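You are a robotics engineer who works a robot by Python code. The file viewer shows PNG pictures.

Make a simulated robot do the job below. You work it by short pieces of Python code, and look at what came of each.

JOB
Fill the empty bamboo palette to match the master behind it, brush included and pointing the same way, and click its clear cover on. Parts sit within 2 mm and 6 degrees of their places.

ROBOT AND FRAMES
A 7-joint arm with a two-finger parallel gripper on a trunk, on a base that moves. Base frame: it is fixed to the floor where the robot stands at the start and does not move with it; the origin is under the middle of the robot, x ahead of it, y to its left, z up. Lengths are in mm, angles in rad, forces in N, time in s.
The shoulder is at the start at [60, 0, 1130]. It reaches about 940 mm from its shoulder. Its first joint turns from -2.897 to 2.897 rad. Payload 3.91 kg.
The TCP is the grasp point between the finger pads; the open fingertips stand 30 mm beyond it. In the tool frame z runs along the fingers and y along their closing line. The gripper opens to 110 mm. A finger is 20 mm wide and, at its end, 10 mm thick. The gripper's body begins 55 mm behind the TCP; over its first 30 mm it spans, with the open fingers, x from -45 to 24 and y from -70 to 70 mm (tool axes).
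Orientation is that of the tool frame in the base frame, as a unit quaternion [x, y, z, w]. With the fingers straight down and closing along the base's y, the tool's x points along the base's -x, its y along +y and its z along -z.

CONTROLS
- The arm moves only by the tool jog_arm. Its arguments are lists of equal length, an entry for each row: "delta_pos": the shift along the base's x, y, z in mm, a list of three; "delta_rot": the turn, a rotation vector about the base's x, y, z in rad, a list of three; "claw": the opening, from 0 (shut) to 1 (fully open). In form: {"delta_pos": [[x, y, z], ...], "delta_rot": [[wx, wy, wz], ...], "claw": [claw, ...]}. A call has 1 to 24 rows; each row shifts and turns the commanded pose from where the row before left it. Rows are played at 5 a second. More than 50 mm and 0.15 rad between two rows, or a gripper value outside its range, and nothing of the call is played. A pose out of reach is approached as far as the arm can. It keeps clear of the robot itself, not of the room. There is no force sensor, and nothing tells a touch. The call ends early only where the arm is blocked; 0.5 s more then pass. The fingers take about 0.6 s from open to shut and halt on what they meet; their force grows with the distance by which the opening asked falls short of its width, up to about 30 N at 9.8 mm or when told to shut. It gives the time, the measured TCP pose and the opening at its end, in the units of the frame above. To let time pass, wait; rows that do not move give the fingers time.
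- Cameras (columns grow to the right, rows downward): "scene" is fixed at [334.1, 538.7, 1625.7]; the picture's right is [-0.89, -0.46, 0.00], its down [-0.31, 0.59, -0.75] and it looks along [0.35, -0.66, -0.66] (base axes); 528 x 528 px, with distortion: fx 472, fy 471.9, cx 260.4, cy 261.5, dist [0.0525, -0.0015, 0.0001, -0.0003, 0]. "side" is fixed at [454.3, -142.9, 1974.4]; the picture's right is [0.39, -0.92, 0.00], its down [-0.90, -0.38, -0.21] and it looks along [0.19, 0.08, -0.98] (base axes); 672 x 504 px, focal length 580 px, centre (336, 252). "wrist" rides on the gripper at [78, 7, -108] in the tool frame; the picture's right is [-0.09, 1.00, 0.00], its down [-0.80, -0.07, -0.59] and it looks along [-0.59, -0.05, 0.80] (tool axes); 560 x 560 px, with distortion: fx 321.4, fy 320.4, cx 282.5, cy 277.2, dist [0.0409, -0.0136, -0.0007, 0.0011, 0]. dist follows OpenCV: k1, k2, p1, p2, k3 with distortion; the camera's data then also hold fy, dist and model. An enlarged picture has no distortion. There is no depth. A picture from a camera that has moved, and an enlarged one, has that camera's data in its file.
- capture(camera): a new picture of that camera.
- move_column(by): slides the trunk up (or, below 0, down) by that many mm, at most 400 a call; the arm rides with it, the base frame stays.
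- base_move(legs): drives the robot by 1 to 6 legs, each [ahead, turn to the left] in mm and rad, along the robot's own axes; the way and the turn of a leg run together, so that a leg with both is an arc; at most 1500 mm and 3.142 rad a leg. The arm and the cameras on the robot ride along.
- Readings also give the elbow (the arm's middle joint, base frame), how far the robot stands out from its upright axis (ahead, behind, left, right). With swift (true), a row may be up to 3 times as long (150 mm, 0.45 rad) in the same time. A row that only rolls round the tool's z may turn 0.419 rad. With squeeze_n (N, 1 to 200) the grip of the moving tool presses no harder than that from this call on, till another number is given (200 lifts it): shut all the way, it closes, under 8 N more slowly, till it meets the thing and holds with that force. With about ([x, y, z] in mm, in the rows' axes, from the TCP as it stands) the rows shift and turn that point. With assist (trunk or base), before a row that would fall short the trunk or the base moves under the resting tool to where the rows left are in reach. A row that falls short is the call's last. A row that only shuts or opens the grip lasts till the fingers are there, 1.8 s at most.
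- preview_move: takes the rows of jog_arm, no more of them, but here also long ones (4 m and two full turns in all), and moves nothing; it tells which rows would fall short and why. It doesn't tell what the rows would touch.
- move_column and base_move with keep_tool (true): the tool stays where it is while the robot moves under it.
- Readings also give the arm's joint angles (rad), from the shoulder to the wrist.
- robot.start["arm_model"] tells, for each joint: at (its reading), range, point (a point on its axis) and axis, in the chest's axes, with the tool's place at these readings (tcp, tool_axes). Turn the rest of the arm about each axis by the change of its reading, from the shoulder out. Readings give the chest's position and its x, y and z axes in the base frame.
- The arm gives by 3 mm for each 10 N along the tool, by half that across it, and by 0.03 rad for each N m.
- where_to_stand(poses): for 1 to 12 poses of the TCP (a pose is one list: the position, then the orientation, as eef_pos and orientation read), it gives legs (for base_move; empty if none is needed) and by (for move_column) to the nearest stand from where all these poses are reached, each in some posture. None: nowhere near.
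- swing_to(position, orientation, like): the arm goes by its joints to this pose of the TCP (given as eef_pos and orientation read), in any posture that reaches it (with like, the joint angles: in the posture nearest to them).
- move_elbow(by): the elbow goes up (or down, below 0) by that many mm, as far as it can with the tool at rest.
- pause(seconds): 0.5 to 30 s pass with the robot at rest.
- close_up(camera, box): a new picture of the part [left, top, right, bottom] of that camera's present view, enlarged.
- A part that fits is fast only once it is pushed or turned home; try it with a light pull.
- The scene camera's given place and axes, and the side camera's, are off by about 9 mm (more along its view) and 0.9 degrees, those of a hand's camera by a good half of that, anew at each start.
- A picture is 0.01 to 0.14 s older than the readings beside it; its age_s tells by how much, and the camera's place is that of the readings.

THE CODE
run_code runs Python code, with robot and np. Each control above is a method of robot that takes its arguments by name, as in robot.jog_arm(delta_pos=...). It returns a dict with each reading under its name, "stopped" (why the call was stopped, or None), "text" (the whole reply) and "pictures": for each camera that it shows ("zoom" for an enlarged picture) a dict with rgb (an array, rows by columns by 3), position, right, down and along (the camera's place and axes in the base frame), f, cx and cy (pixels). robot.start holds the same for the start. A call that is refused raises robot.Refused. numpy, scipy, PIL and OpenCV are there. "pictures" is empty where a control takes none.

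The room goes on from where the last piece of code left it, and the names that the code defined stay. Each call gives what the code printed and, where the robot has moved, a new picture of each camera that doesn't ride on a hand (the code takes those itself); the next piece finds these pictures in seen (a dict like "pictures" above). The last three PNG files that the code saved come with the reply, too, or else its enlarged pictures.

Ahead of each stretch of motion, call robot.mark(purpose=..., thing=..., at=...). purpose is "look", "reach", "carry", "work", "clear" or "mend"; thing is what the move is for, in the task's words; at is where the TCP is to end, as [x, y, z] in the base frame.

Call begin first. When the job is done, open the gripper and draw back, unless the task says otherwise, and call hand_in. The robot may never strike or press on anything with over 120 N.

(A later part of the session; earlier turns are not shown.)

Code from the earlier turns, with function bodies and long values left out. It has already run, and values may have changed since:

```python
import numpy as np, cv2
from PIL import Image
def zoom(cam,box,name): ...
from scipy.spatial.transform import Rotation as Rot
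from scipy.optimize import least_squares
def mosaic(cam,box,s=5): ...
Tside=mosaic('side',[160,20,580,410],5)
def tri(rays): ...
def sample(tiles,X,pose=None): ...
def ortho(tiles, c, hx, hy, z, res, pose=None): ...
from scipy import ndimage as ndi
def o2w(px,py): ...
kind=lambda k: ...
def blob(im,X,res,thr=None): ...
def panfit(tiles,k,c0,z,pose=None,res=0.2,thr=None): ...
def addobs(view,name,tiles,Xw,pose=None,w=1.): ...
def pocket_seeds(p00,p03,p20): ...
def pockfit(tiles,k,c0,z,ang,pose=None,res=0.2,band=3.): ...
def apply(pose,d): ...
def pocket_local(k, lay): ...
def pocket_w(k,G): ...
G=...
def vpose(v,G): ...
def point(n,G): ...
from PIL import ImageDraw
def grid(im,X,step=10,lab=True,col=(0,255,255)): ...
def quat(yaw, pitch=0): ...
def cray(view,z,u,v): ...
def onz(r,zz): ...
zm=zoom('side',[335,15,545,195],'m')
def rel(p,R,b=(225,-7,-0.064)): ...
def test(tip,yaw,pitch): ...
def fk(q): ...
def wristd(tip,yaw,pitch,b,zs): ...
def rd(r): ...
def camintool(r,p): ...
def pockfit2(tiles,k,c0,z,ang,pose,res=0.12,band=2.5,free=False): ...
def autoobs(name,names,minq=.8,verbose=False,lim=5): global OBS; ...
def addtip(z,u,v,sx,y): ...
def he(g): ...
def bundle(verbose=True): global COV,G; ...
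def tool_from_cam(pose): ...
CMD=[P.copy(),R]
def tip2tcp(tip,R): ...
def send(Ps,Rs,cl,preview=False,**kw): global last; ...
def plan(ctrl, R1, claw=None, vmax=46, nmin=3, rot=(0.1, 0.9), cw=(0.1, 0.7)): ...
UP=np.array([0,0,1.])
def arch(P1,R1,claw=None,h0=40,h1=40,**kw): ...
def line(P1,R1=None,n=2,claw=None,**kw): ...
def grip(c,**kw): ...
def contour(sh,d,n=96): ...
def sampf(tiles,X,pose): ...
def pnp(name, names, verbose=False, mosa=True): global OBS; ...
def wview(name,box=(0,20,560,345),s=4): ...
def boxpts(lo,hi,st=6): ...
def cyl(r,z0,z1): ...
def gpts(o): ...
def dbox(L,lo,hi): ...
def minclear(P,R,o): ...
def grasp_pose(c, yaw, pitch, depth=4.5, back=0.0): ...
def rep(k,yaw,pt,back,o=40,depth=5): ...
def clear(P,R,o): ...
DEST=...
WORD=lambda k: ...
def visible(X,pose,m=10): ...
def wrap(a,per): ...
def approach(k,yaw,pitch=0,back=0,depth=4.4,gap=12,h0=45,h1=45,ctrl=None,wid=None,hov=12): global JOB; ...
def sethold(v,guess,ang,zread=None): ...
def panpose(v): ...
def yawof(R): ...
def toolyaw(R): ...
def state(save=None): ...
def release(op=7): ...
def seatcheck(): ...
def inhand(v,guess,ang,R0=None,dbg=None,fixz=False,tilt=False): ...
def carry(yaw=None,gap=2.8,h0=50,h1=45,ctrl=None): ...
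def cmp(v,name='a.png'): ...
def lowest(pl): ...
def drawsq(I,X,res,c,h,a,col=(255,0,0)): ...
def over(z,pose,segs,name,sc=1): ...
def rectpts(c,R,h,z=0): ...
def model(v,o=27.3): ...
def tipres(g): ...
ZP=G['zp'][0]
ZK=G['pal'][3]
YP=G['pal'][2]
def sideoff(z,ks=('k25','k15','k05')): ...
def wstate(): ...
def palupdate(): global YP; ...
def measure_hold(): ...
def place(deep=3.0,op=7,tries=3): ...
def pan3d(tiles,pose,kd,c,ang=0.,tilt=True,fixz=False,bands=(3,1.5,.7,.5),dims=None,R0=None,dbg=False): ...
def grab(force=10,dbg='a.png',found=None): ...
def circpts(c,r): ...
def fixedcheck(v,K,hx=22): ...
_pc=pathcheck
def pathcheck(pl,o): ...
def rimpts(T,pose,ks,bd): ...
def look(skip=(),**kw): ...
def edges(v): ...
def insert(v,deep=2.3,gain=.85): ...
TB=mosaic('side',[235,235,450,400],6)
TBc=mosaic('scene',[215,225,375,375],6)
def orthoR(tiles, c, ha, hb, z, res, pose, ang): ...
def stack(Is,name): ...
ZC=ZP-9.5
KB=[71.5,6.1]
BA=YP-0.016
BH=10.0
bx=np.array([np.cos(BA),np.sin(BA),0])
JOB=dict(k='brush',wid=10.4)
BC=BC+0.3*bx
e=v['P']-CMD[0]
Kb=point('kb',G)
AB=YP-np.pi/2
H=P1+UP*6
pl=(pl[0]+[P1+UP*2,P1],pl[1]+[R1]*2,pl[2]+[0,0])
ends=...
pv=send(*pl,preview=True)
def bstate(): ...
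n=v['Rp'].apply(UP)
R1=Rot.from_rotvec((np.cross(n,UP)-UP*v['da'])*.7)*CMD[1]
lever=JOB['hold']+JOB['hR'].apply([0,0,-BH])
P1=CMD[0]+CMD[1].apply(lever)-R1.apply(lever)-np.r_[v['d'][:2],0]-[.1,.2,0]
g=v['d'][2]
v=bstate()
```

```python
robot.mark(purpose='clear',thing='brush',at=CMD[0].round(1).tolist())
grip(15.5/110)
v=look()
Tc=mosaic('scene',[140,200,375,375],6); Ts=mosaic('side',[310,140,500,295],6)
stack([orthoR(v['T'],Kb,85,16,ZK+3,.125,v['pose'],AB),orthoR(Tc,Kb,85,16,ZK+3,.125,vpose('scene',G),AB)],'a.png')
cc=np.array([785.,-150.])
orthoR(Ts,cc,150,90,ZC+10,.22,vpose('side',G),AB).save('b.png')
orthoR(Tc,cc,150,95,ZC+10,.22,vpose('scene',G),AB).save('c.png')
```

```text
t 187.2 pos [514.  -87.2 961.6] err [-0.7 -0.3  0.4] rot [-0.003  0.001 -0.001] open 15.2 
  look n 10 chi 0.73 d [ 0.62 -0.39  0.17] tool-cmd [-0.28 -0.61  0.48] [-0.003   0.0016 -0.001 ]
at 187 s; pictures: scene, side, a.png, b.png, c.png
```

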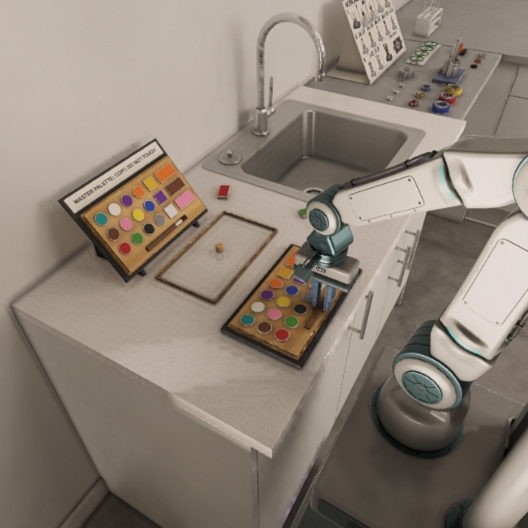

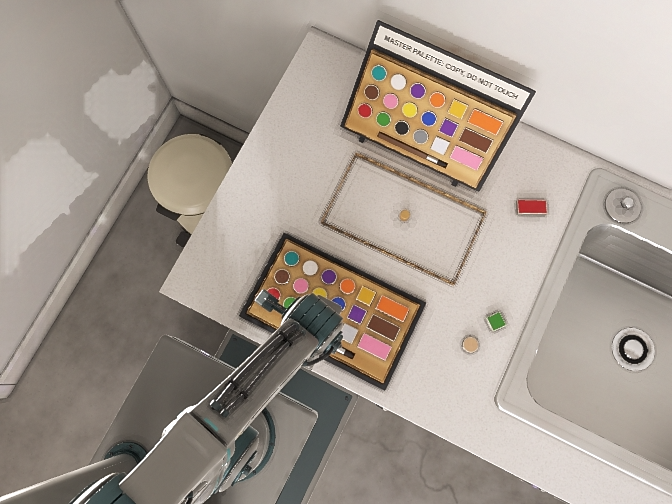

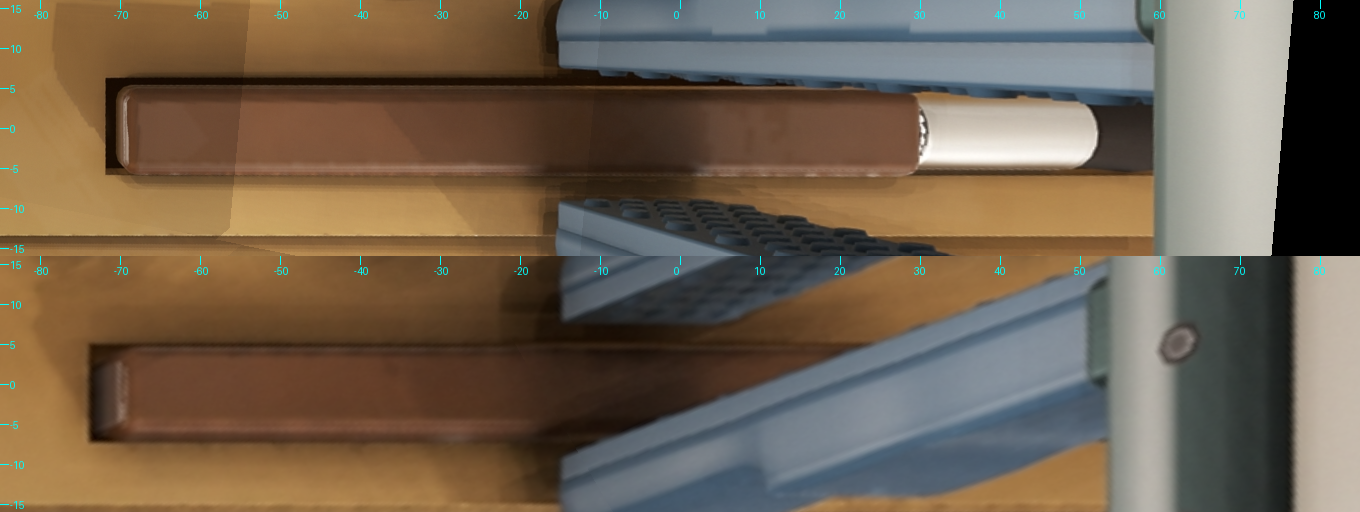

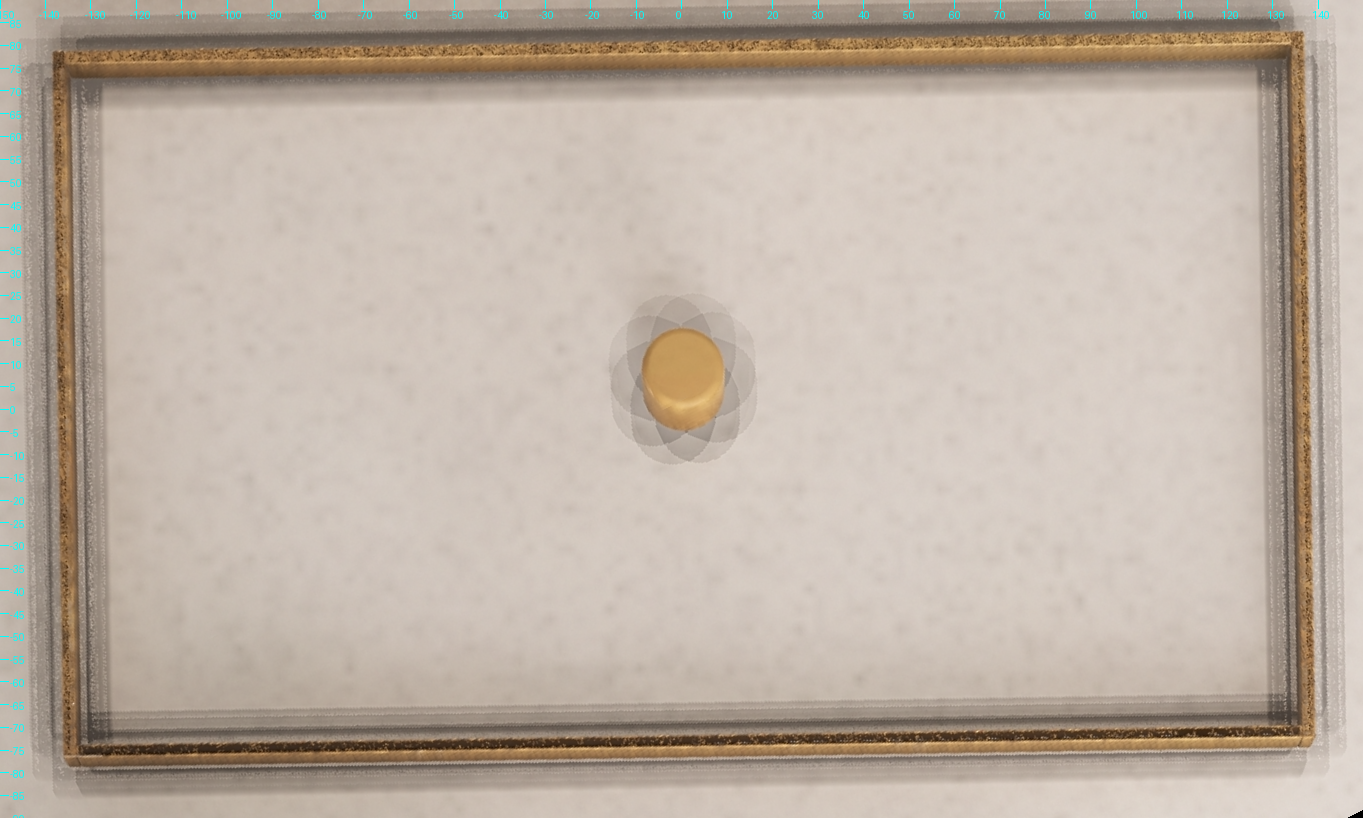

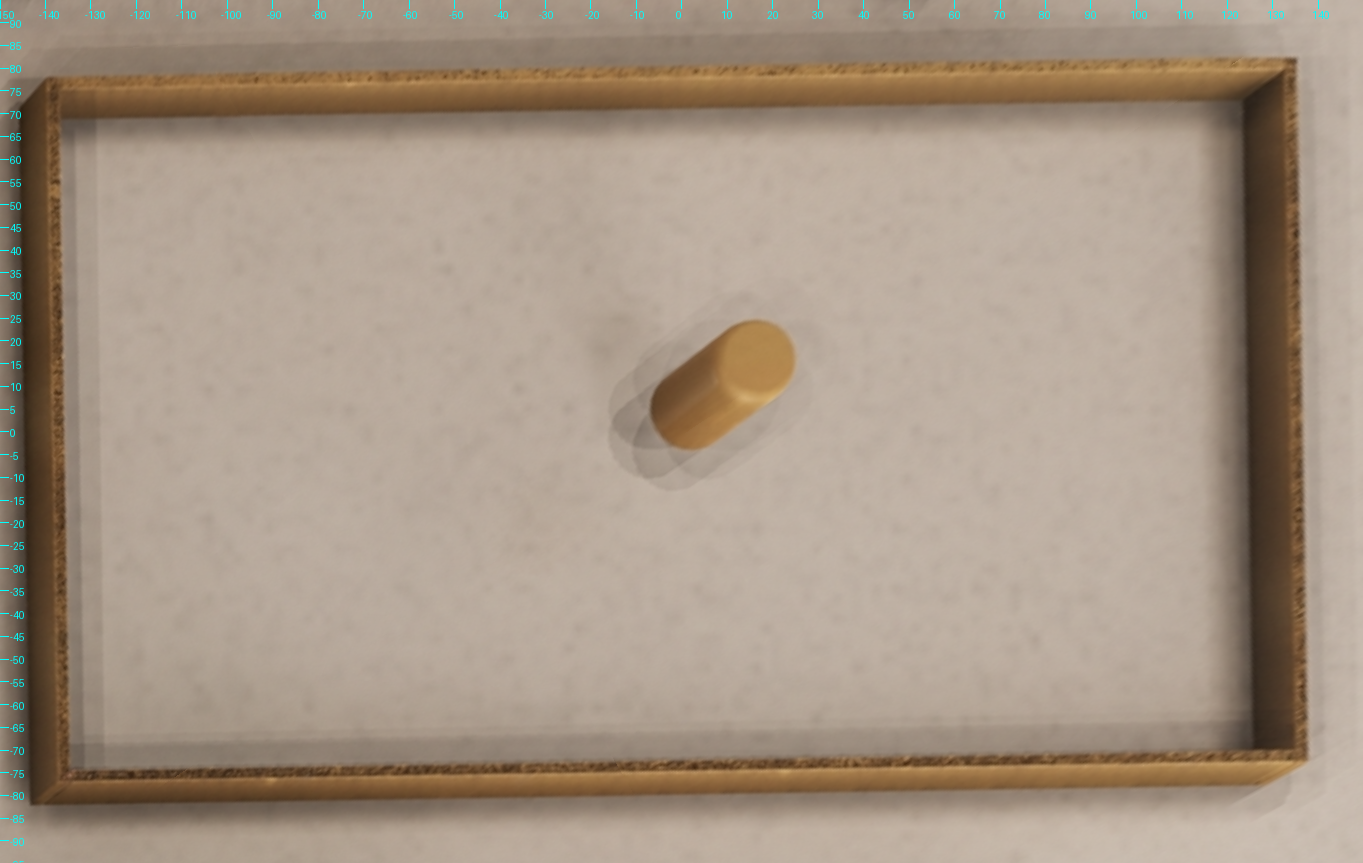

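```python
ea=np.array([np.cos(AB),np.sin(AB),0]); eb=np.array([-ea[1],ea[0],0])
def oray(cam,c,ha,hb,z,res,u,w):
    X=np.r_[c[:2],z]+((u+.5)*res-ha)*ea+(hb-(w+.5)*res)*eb; C=vpose(cam,G)[0]; return C,(X-C)/np.linalg.norm(X-C)
for n,a,b in (('TL',(53,53),(48,78)),('TR',(1303,32),(1297,58)),('BR',(1313,736),(1307,760)),('knobtop',(683,368),(756,358)),('knobfoot',(684,390),(691,410))):
    X,e=tri([oray('side',cc,150,90,ZC+10,.22,*a),oray('scene',cc,150,95,ZC+10,.22,*b)]); print(n,X.round(2),'over counter',round(X[2]-ZC,1),np.round(e,2))
PC=point('k00',G)+110*ea-47*eb; print(PC)
orthoR(TB,PC,150,90,ZK,.22,vpose('side',G),AB).save('a.png')
I1=orthoR(TBc,PC-120*ea-60*eb,30,30,ZK,.09,vpose('scene',G),AB); I2=orthoR(TBc,PC-120*ea+60*eb,30,30,ZK,.09,vpose('scene',G),AB)
Image.fromarray(np.hstack([np.array(I1),np.array(I2)])).save('b.png')
zoom('scene',[145,262,205,322],'c')
```

```text
TL [872.05 -16.66 919.18] over counter 8.7 [0.01 0.01]
TR [ 859.77 -291.8   919.08] over counter 8.6 [0.07 0.07]
BR [ 704.99 -284.46  919.15] over counter 8.7 [0.09 0.09]
knobtop [ 788.68 -150.67  937.47] over counter 27.0 [0.2 0.2]
knobfoot [ 788.51 -150.83  922.1 ] over counter 11.6 [0.02 0.02]
[575.59015266 -96.89956925 928.21839794]
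at 187 s; pictures: a.png, b.png, c.png
```

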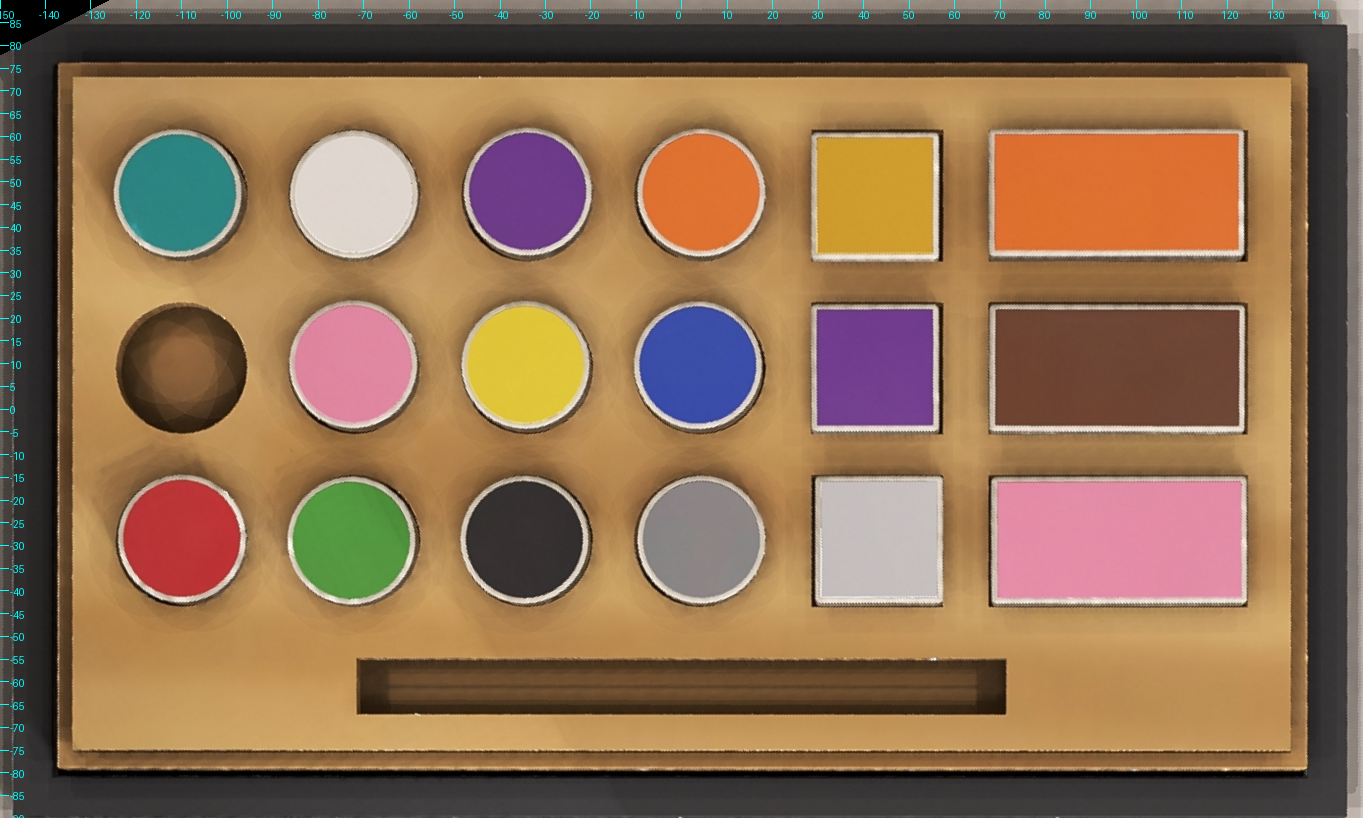

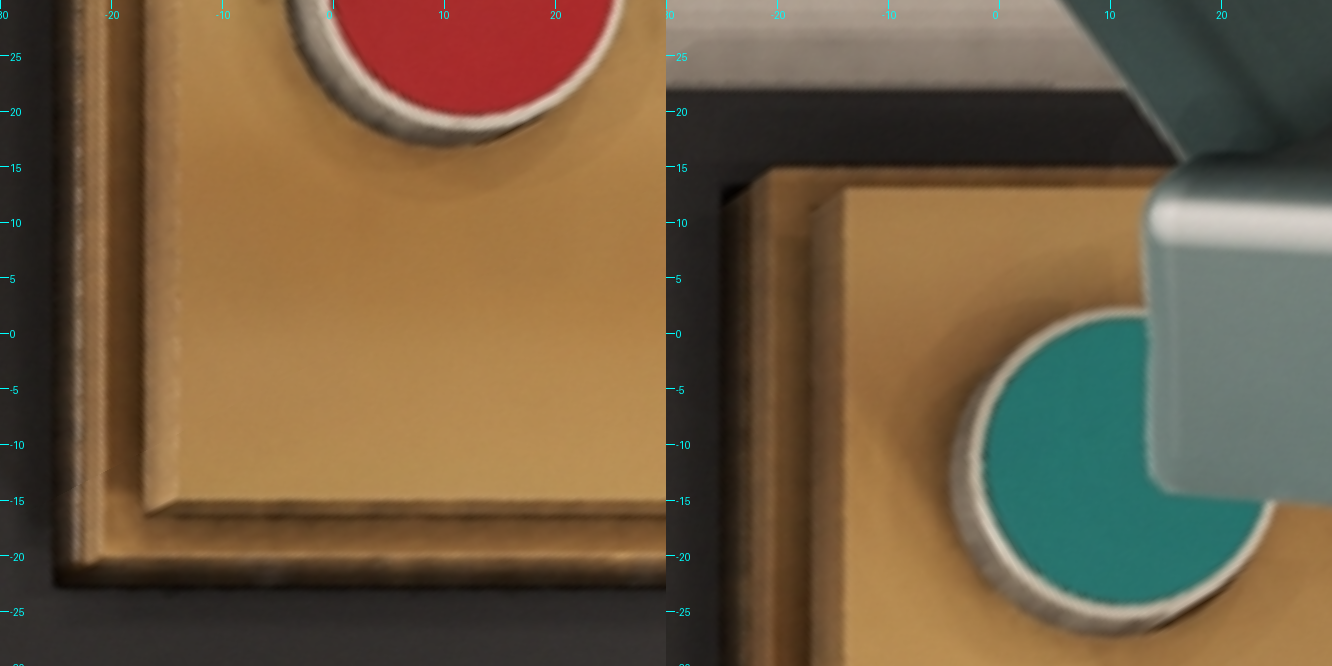

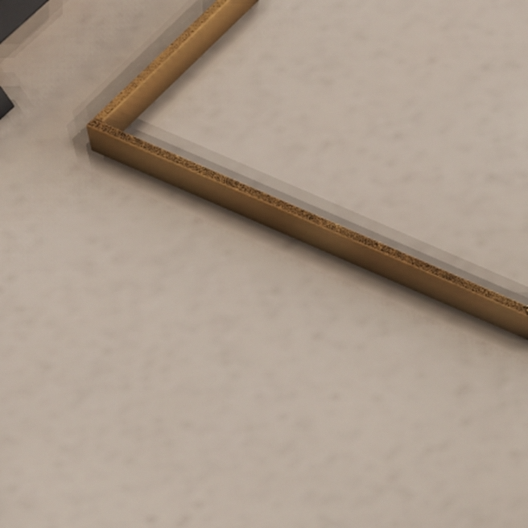

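```python
m=zm['rgb']; MP={'teal':(165,162),'white':(219,187),'purple':(274,212),'orange':(329,237),'goldS':(386,262),'orangeR':(465,298),'brown':(145,216),'pink':(198,241),'yellow':(251,265),'blue':(305,290),'purpleS':(361,316),'brownR':(438,350),'red':(126,267),'green':(177,291),'black':(229,316),'grey':(282,340),'whiteS':(337,365),'pinkR':(411,399)}
for k,(u,w) in MP.items():
    a=np.median(m[w-8:w+8,u-8:u+8].reshape(-1,3),0); im,_=ortho(TB if k!='brown' else Tside,point(DEST[k],G)[:2] if k!='brown' else G['brown'],5,5,ZK+2.8 if k!='brown' else ZP,.5,vpose('side',G)); b=np.median(im.reshape(-1,3),0)
    print(k.ljust(8),a,b,(b/a).round(2))
zoom('scene',[60,140,220,300],'a'); zoom('side',[330,10,560,200],'b')
```

```text
teal     [ 53. 164. 163.] [ 45. 133. 130.] [0.85 0.81 0.8 ]
white    [242. 235. 231.] [223. 213. 207.] [0.92 0.91 0.9 ]
purple   [131.  69. 164.] [110.  59. 138.] [0.84 0.86 0.84]
orange   [240. 136.  58.] [223. 115.  49.] [0.93 0.85 0.84]
goldS    [237. 196.  61.] [207. 157.  46.] [0.87 0.8  0.75]
orangeR  [241. 139.  61.] [222. 113.  49.] [0.92 0.81 0.8 ]
brown    [126.  78.  57.] [110.  70.  53.] [0.87 0.9  0.93]
pink     [242. 160. 189.] [224. 134. 161.] [0.93 0.84 0.85]
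yellow   [242. 220.  74.] [224. 197.  57.] [0.93 0.9  0.77]
blue     [ 66.  90. 193.] [ 59.  77. 167.] [0.89 0.86 0.87]
purpleS  [133.  70. 166.] [115.  61. 142.] [0.86 0.87 0.86]
brownR   [132.  81.  59.] [109.  69.  52.] [0.83 0.85 0.88]
red      [201.  54.  57.] [187.  53.  55.] [0.93 0.98 0.96]
green    [ 87. 160.  66.] [ 84. 153.  64.] [0.97 0.96 0.97]
black    [60. 56. 55.] [54. 49. 49.] [0.9  0.88 0.89]
grey     [158. 154. 155.] [140. 133. 133.] [0.89 0.86 0.86]
whiteS   [234. 230. 233.] [197. 190. 190.] [0.84 0.83 0.82]
pinkR    [244. 165. 194.] [229.  139.5 167. ] [0.94 0.85 0.86]
at 187 s; pictures: a.png, b.png
```

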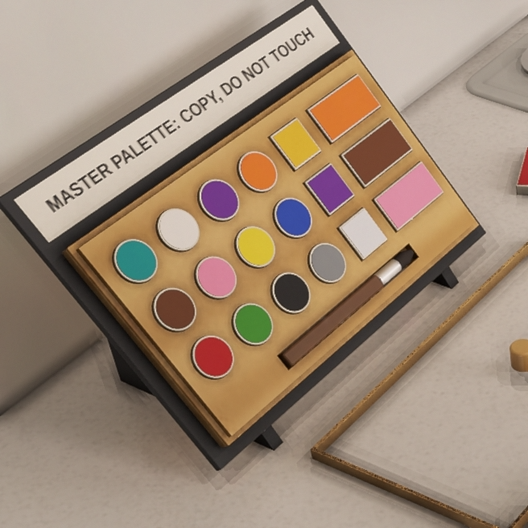

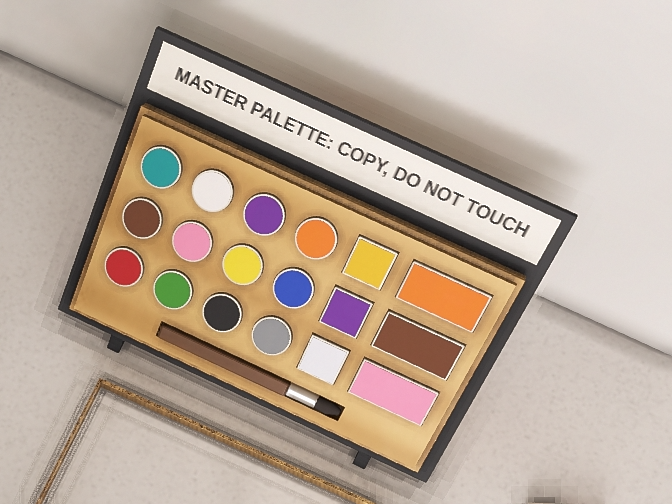

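```python
PC=point('k00',G)+110*ea-48*eb
CK=np.array([788.55,-150.7,ZC]); CA=np.arctan2(-291.8+16.66,859.77-872.05); print(CA-AB)
R1=quat(CA+np.pi/2); P1=tip2tcp(CK+UP*13.5,R1)+[0.5,1.8,0]
JOB=dict(k='cover',wid=18)
pl=arch(P1+UP*19,R1,32/110,55,40,rot=(.1,.9),cw=(.25,.8)); print(len(pl[0]),send(*pl,preview=True),_pc(pl,32))
robot.mark(purpose='reach',thing='clear cover',at=P1.round(1).tolist())
send(*pl)
v=look(verbose=True)
TP=mosaic('side',[235,235,450,400],6)
I=orthoR(v['T'],CK,150,90,ZC+8.7,.22,v['pose'],CA); ImageDraw.Draw(I).rectangle([12.3/.22,12.5/.22,287.7/.22,167.5/.22],outline=(0,255,0)); I.save('a.png')
I=orthoR([v['z']],CK,25,25,ZC+27,.07,v['pose'],CA); ImageDraw.Draw(I).ellipse([16/.07,16/.07,34/.07,34/.07],outline=(0,255,0)); I.save('b.png')
Image.fromarray(v['raw']['rgb']).save('c.png')
```

```text
0.016624736806508444
17 every row is in reach (85.4, 210.9)
  t 191.1 pos [ 789.4 -150.3  970.8] err [ 0.4 -1.4 -2.1] rot [ 0.002  0.004 -0.001] open 32.0 
  look n 0 chi -1 d [0. 0. 0.] tool-cmd [ 0.12 -1.33  0.64] [ 0.0024  0.0012 -0.0003] []
at 191 s; pictures: scene, side, a.png, b.png, c.png
```

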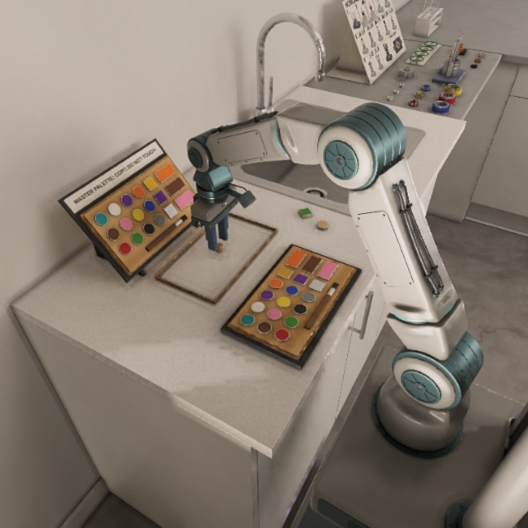

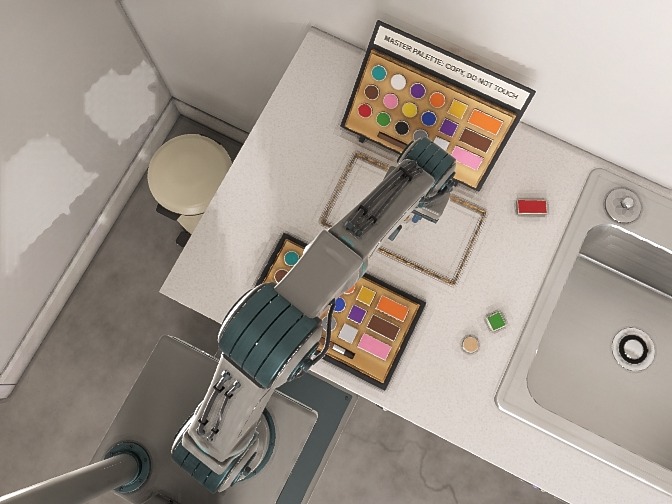

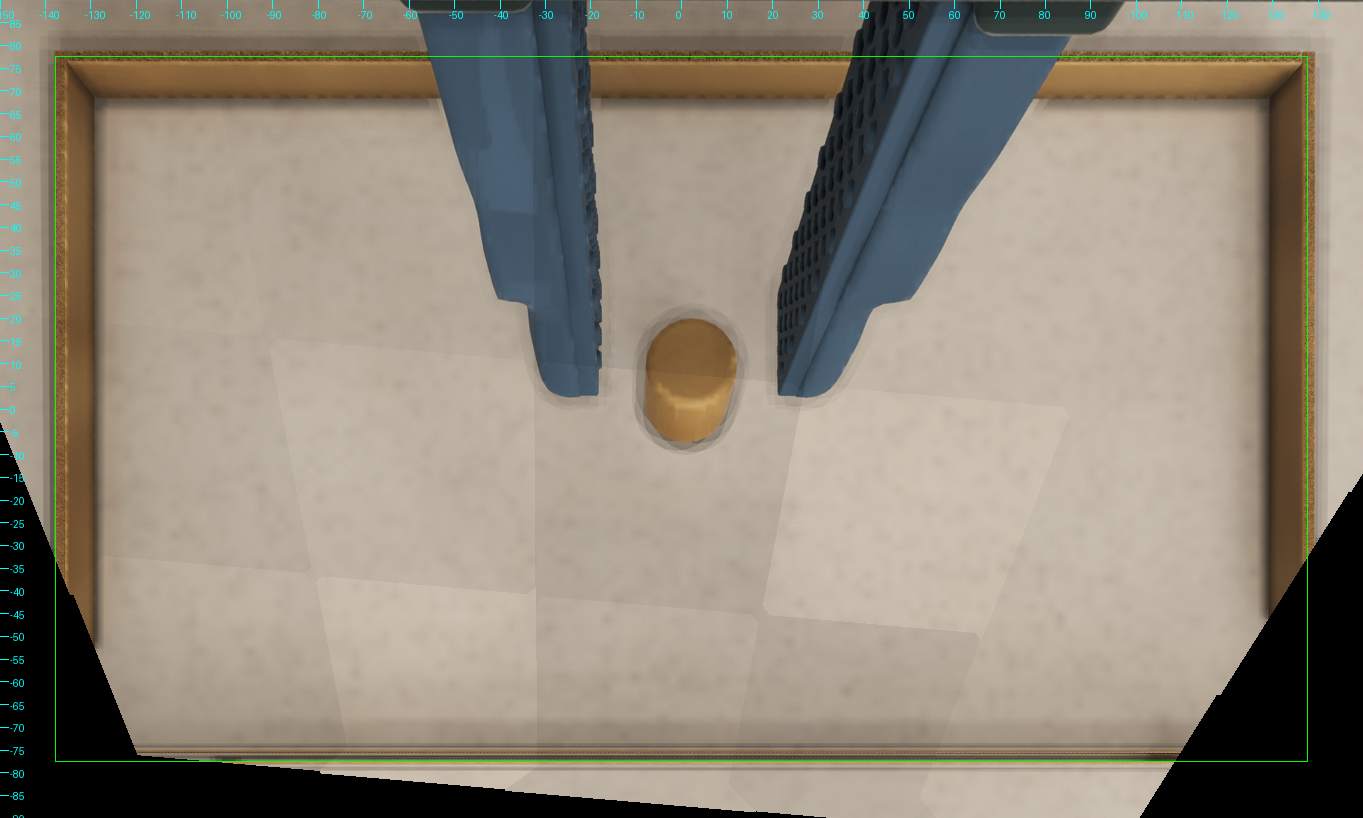

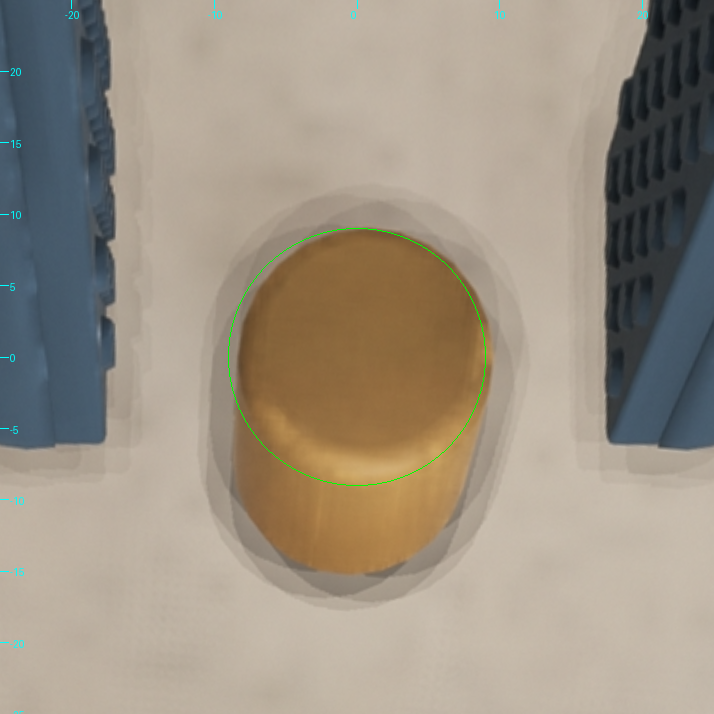

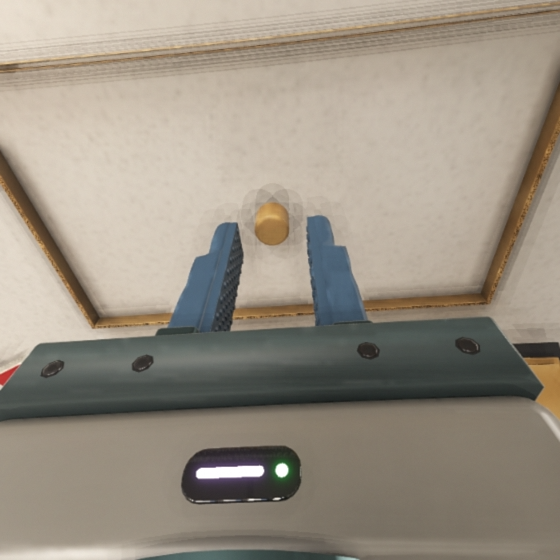

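```python
e=v['P']-CMD[0]+[0.1,0.55,-1.0]
P1=tip2tcp(CK+UP*13.5,R1)
send(*line(P1-e,n=3))
grip(0,squeeze_n=30)
v=look(); v0=v
CO=(137.6,77.5); CI=(135.1,75.0); CHt=8.7
def coverfit(T,pose,c,Rc,free=(1,1,1,1,1,1,0),dbg=None,bands=(2,1,.6),use=None):
    # c: centre of the cover's underside; edges given in its own axes
    E=[]
    for a in np.r_[np.linspace(-128,-62,22),np.linspace(-14,30,8),np.linspace(88,128,14)]:
        E+=[('far_o',(a,CO[1],CHt),(0,1,0)),('far_i',(a,CI[1],0),(0,-1,0))]
    for b in np.linspace(-25,68,30):
        for s,nm in((-1,'l'),(1,'r')): E+=[(nm+'_o',(s*CO[0],b,CHt),(s,0,0)),(nm+'_i',(s*CI[0],b,0),(-s,0,0))]
    for a in np.linspace(-100,95,40): E+=[('near_i',(a,-CI[1],CHt),(0,1,0))]
    if use: E=[x for x in E if x[0] in use]
    nm=np.array([x[0] for x in E]); B=np.array([x[1] for x in E],float); N=np.array([x[2] for x in E],float); C=pose[0]; p=np.zeros(7)
    for bd in bands:
        M=(Rot.from_rotvec(p[3:6])*Rc).as_matrix(); ts=np.arange(-bd,bd+.01,.04); Pw=c+p[:3]+(B[:,None]+ts[None,:,None]*N[:,None])@M.T
        V,ok=sampf(T,Pw,pose); ok&=((V[...,0]-V[...,2])>-3).all(1)
        g=np.linalg.norm(np.gradient(ndi.gaussian_filter1d(V,2.5,axis=1,mode='nearest'),axis=1),axis=2); i=g.argmax(1); ok&=(i>1)&(i<len(ts)-2)&(g.max(1)>.6)
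        D=(Pw[np.arange(len(B)),i]-C)[ok]; Bo,No=B[ok],N[ok]
        def fn(p):
            M=(Rot.from_rotvec(p[3:6])*Rc).as_matrix(); Cl=(C-c-p[:3])@M; Dl=D@M; L=Cl+Dl*((Bo[:,2]-Cl[2])/Dl[:,2])[:,None]; return ((L-Bo)*No).sum(1)
        fs=bd/6
        s=least_squares(lambda p:np.r_[np.sign(fn(p))*fs*np.sqrt(np.log1p((fn(p)/fs)**2)),p*np.where(free,[.01,.01,.01,1,1,1,1],1e4)],p,x_scale=[1,1,1,.01,.01,.01,1]); p=s.x
    r=fn(p); print('  cover edges',{k:(int((nm[ok]==k).sum()),round(float(np.median(r[nm[ok]==k])),2)) for k in sorted(set(nm[ok]))})
    return c+p[:3],Rot.from_rotvec(p[3:6])*Rc
def coverover(z,pose,c,Rc,name,extra=[]):
    segs=[]
    for h,zz,col in ((CO,CHt,(0,255,0)),(CI,0,(255,0,0))):
        q=np.array(rectpts(c,Rc,h,zz)); segs.append((col,np.concatenate([np.linspace(q[i],q[i+1],30) for i in range(4)])))
    over(z,pose,segs+extra,name,2)
c,Rc=coverfit(v['T'],v['pose'],CK,Rot.from_euler('z',CA),free=(1,1,1,0,0,1,0)); print(c-CK,Rc.as_euler('xyz')-[0,0,CA])
c2,Rc2=coverfit(v['T'],v['pose'],c,Rc); print(c2-CK,Rc2.as_euler('xyz')-[0,0,CA])
JOB['hold']=v['R'].inv().apply(c-v['P']); JOB['hR']=v['R'].inv()*Rc; print(JOB['hold'])
I=orthoR(v['T'],c,150,90,c[2]+CHt,.22,v['pose'],yawof(Rc)); ImageDraw.Draw(I).rectangle([12.4/.22,12.5/.22,287.6/.22,167.5/.22],outline=(0,255,0)); I.save('a.png')
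orthoR(TP,PC,150,90,ZK,.22,vpose('side',G),AB).save('b.png')
```

```text
t 192.0 pos [ 788.4 -152.2  953.1] err [ 0.1 -2.3 -1.2] rot [ 0.002  0.004 -0.001] open 32.0 
  t 192.6 pos [ 788.4 -152.3  953.2] err [ 0.1 -2.4 -1.1] rot [ 0.002  0.004 -0.001] open 16.9 
  look n 0 chi -1 d [0. 0. 0.] tool-cmd [ 1.12 -0.49 -0.83] [ 0.0023  0.0012 -0.0012] 
  cover edges {np.str_('far_i'): (41, -0.0), np.str_('l_i'): (28, 0.01), np.str_('l_o'): (22, 0.01), np.str_('near_i'): (13, 0.03), np.str_('r_i'): (29, 0.03), np.str_('r_o'): (25, 0.01)}
[ 0.84235439  0.35948644 -0.20364288] [ 0.00000051  0.00000003 -0.00064255]
  cover edges {np.str_('far_i'): (41, -0.01), np.str_('l_i'): (28, 0.08), np.str_('l_o'): (22, -0.04), np.str_('near_i'): (40, -0.25), np.str_('r_i'): (29, 0.02), np.str_('r_o'): (25, -0.0)}
[ 0.50716972 -0.17996777 -0.33331977] [0.00560149 0.00364136 0.00297453]
[ 0.00230579 -0.03022222 43.23567427]
at 193 s; pictures: scene, side, a.png, b.png
```

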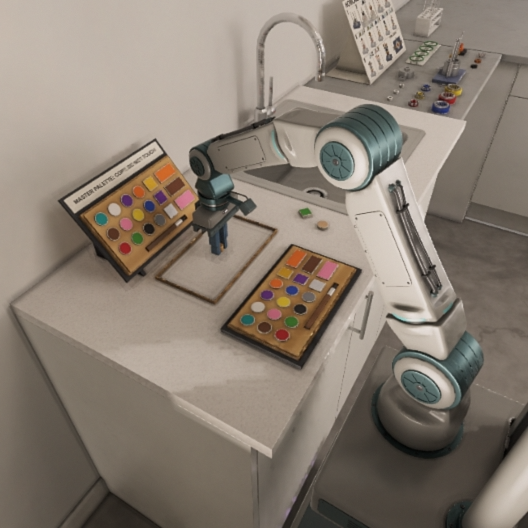

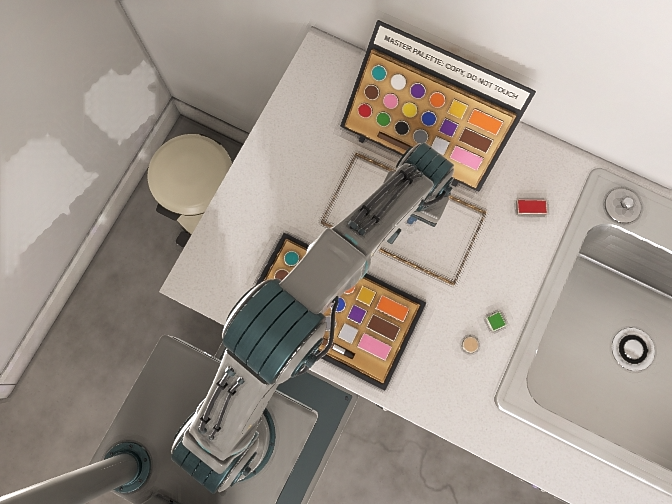

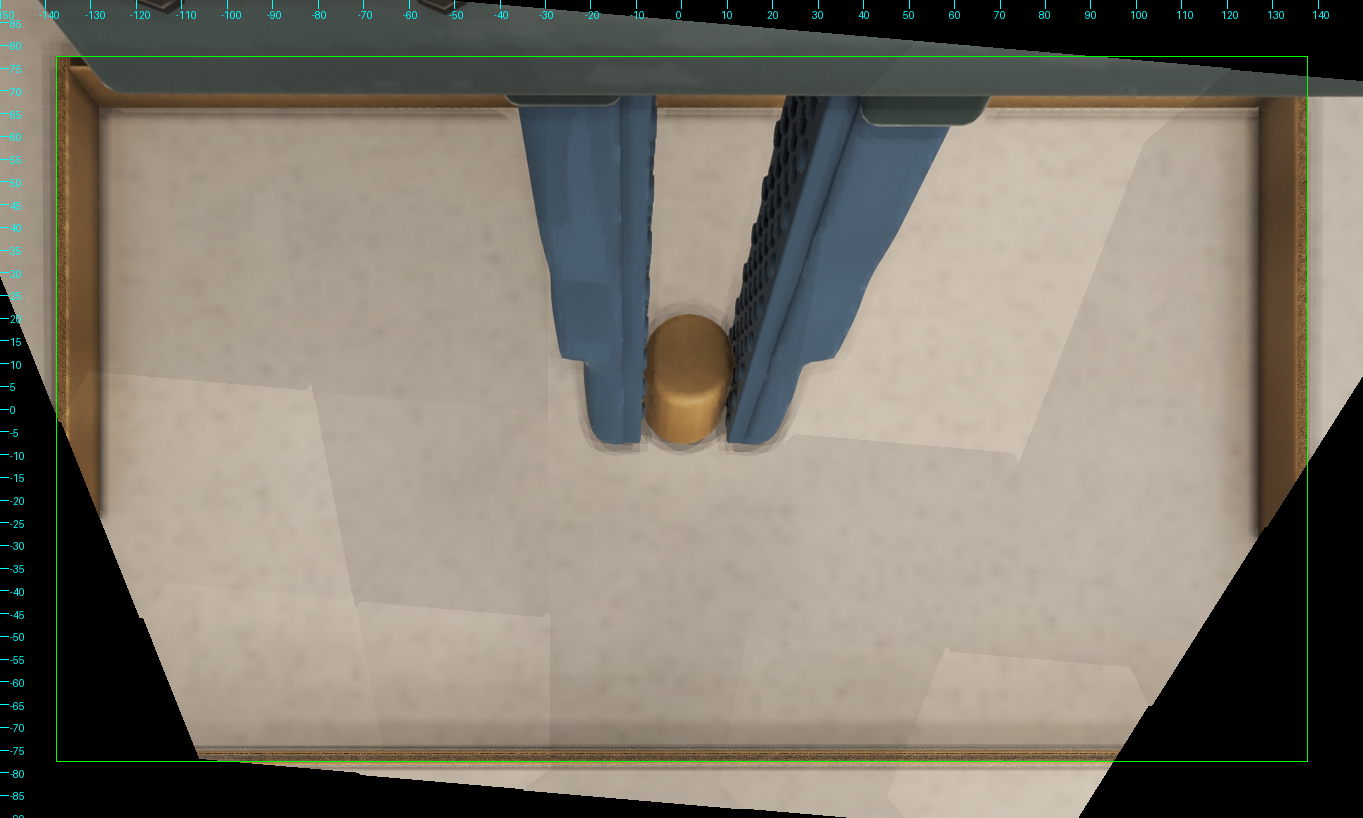

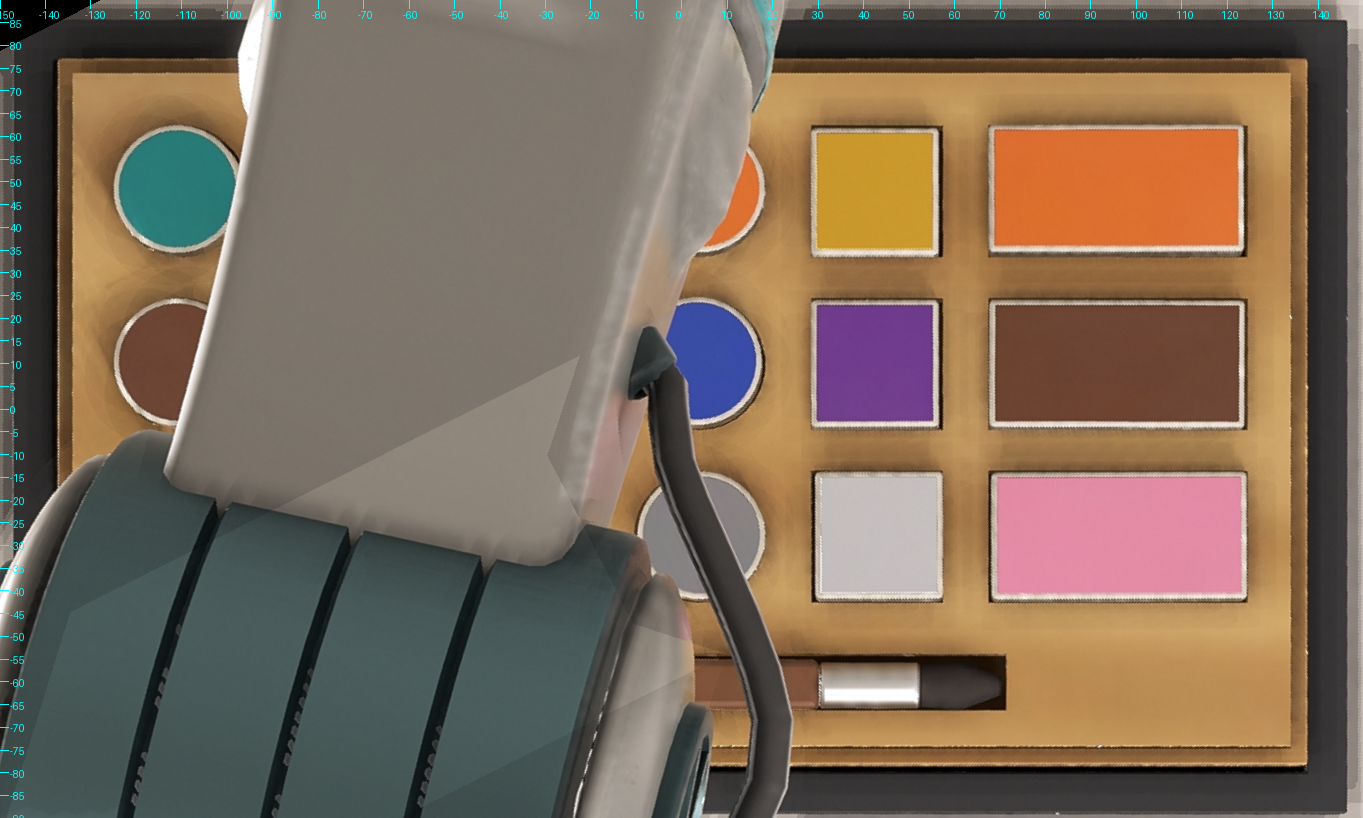

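```python
R1=Rot.from_euler('z',AB)*JOB['hR'].inv(); P1=PC+UP*4-R1.apply(JOB['hold'])+[0.3,1.2,0]
H=P1+UP*6
pl=plan([CMD[0]+UP*60,H+UP*35,H],R1,vmax=36,rot=(.15,.85)); pl=(pl[0]+[P1+UP*2,P1],pl[1]+[R1]*2,pl[2]+[0,0])
print([(P+R.apply(JOB['hold'])-PC).round(0).tolist() for P,R in zip(pl[0],pl[1])])
pv=send(*pl,preview=True); print(pv); assert pv.startswith('every')
robot.mark(purpose='carry',thing='clear cover',at=(P1-UP*8).round(1).tolist())
send(*pl)
def cstate(fit=True):
    v=look(verbose=True); X,Rp=panpose(v); d=X-PC
    print('  by hold: along',round(d@ea,2),'across',round(d@eb,2),'z',round(d[2],2),'rot',(Rp*Rot.from_euler('z',-AB)).as_rotvec().round(4))
    if fit:
        c,Rc=coverfit(v['T'],v['pose'],X,Rp,bands=(1.2,.7,.5),use=('far_i','l_i','l_o','r_i','r_o','near_i')); d2=c-PC
        print('  by fit:  along',round(d2@ea,2),'across',round(d2@eb,2),'z',round(d2[2],2),'rot',(Rc*Rot.from_euler('z',-AB)).as_rotvec().round(4))
    I=orthoR(v['T'],X,150,90,X[2]+CHt,.22,v['pose'],yawof(Rp)); ImageDraw.Draw(I).rectangle([12.4/.22,12.5/.22,287.6/.22,167.5/.22],outline=(0,255,0)); I.save('a.png')
    z=zoom('scene',[215,290,315,375],'t'); coverover(z,vpose('scene',G),X,Rp,'b.png')
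    z=zoom('side',[345,280,440,395],'t'); coverover(z,vpose('side',G),X,Rp,'c.png')
    v.update(X=X,Rp=Rp,d=d); return v
v=cstate()
```

```text
[[212.0, -53.0, -9.0], [200.0, -50.0, 7.0], [173.0, -43.0, 20.0], [143.0, -35.0, 28.0], [113.0, -27.0, 32.0], [82.0, -20.0, 33.0], [51.0, -12.0, 31.0], [21.0, -4.0, 26.0], [3.0, 0.0, 17.0], [0.0, 1.0, 10.0], [0.0, 1.0, 6.0], [0.0, 1.0, 4.0]]
every row is in reach
  t 195.3 pos [575.2 -97.1 975.2] err [ 0.3 -1.4 -0.3] rot [-0.     0.007 -0.   ] open 16.9 
  look n 14 chi 0.66 d [ 0.25 -0.03 -0.65] tool-cmd [ 0.78 -2.    0.22] [ 0.0006  0.0044 -0.0013] ['kb', 'teal', 'purpleS', 'pinkR', 'brownR', 'orangeR', 'orange', 'red', 'black', 'pink', 'yellow', 'grey', 'green', 'brown']
  by hold: along 0.72 across 0.93 z 4.22 rot [ 0.0006  0.0044 -0.0013]
  cover edges {np.str_('far_i'): (41, 0.02), np.str_('l_i'): (28, 0.02), np.str_('l_o'): (22, 0.21), np.str_('near_i'): (38, 0.02), np.str_('r_i'): (29, 0.08), np.str_('r_o'): (24, 0.31)}
  by fit:  along 0.72 across 0.73 z 4.19 rot [0.0014 0.01   0.0007]
at 195 s; pictures: scene, side, b.png, t.png, c.png
```

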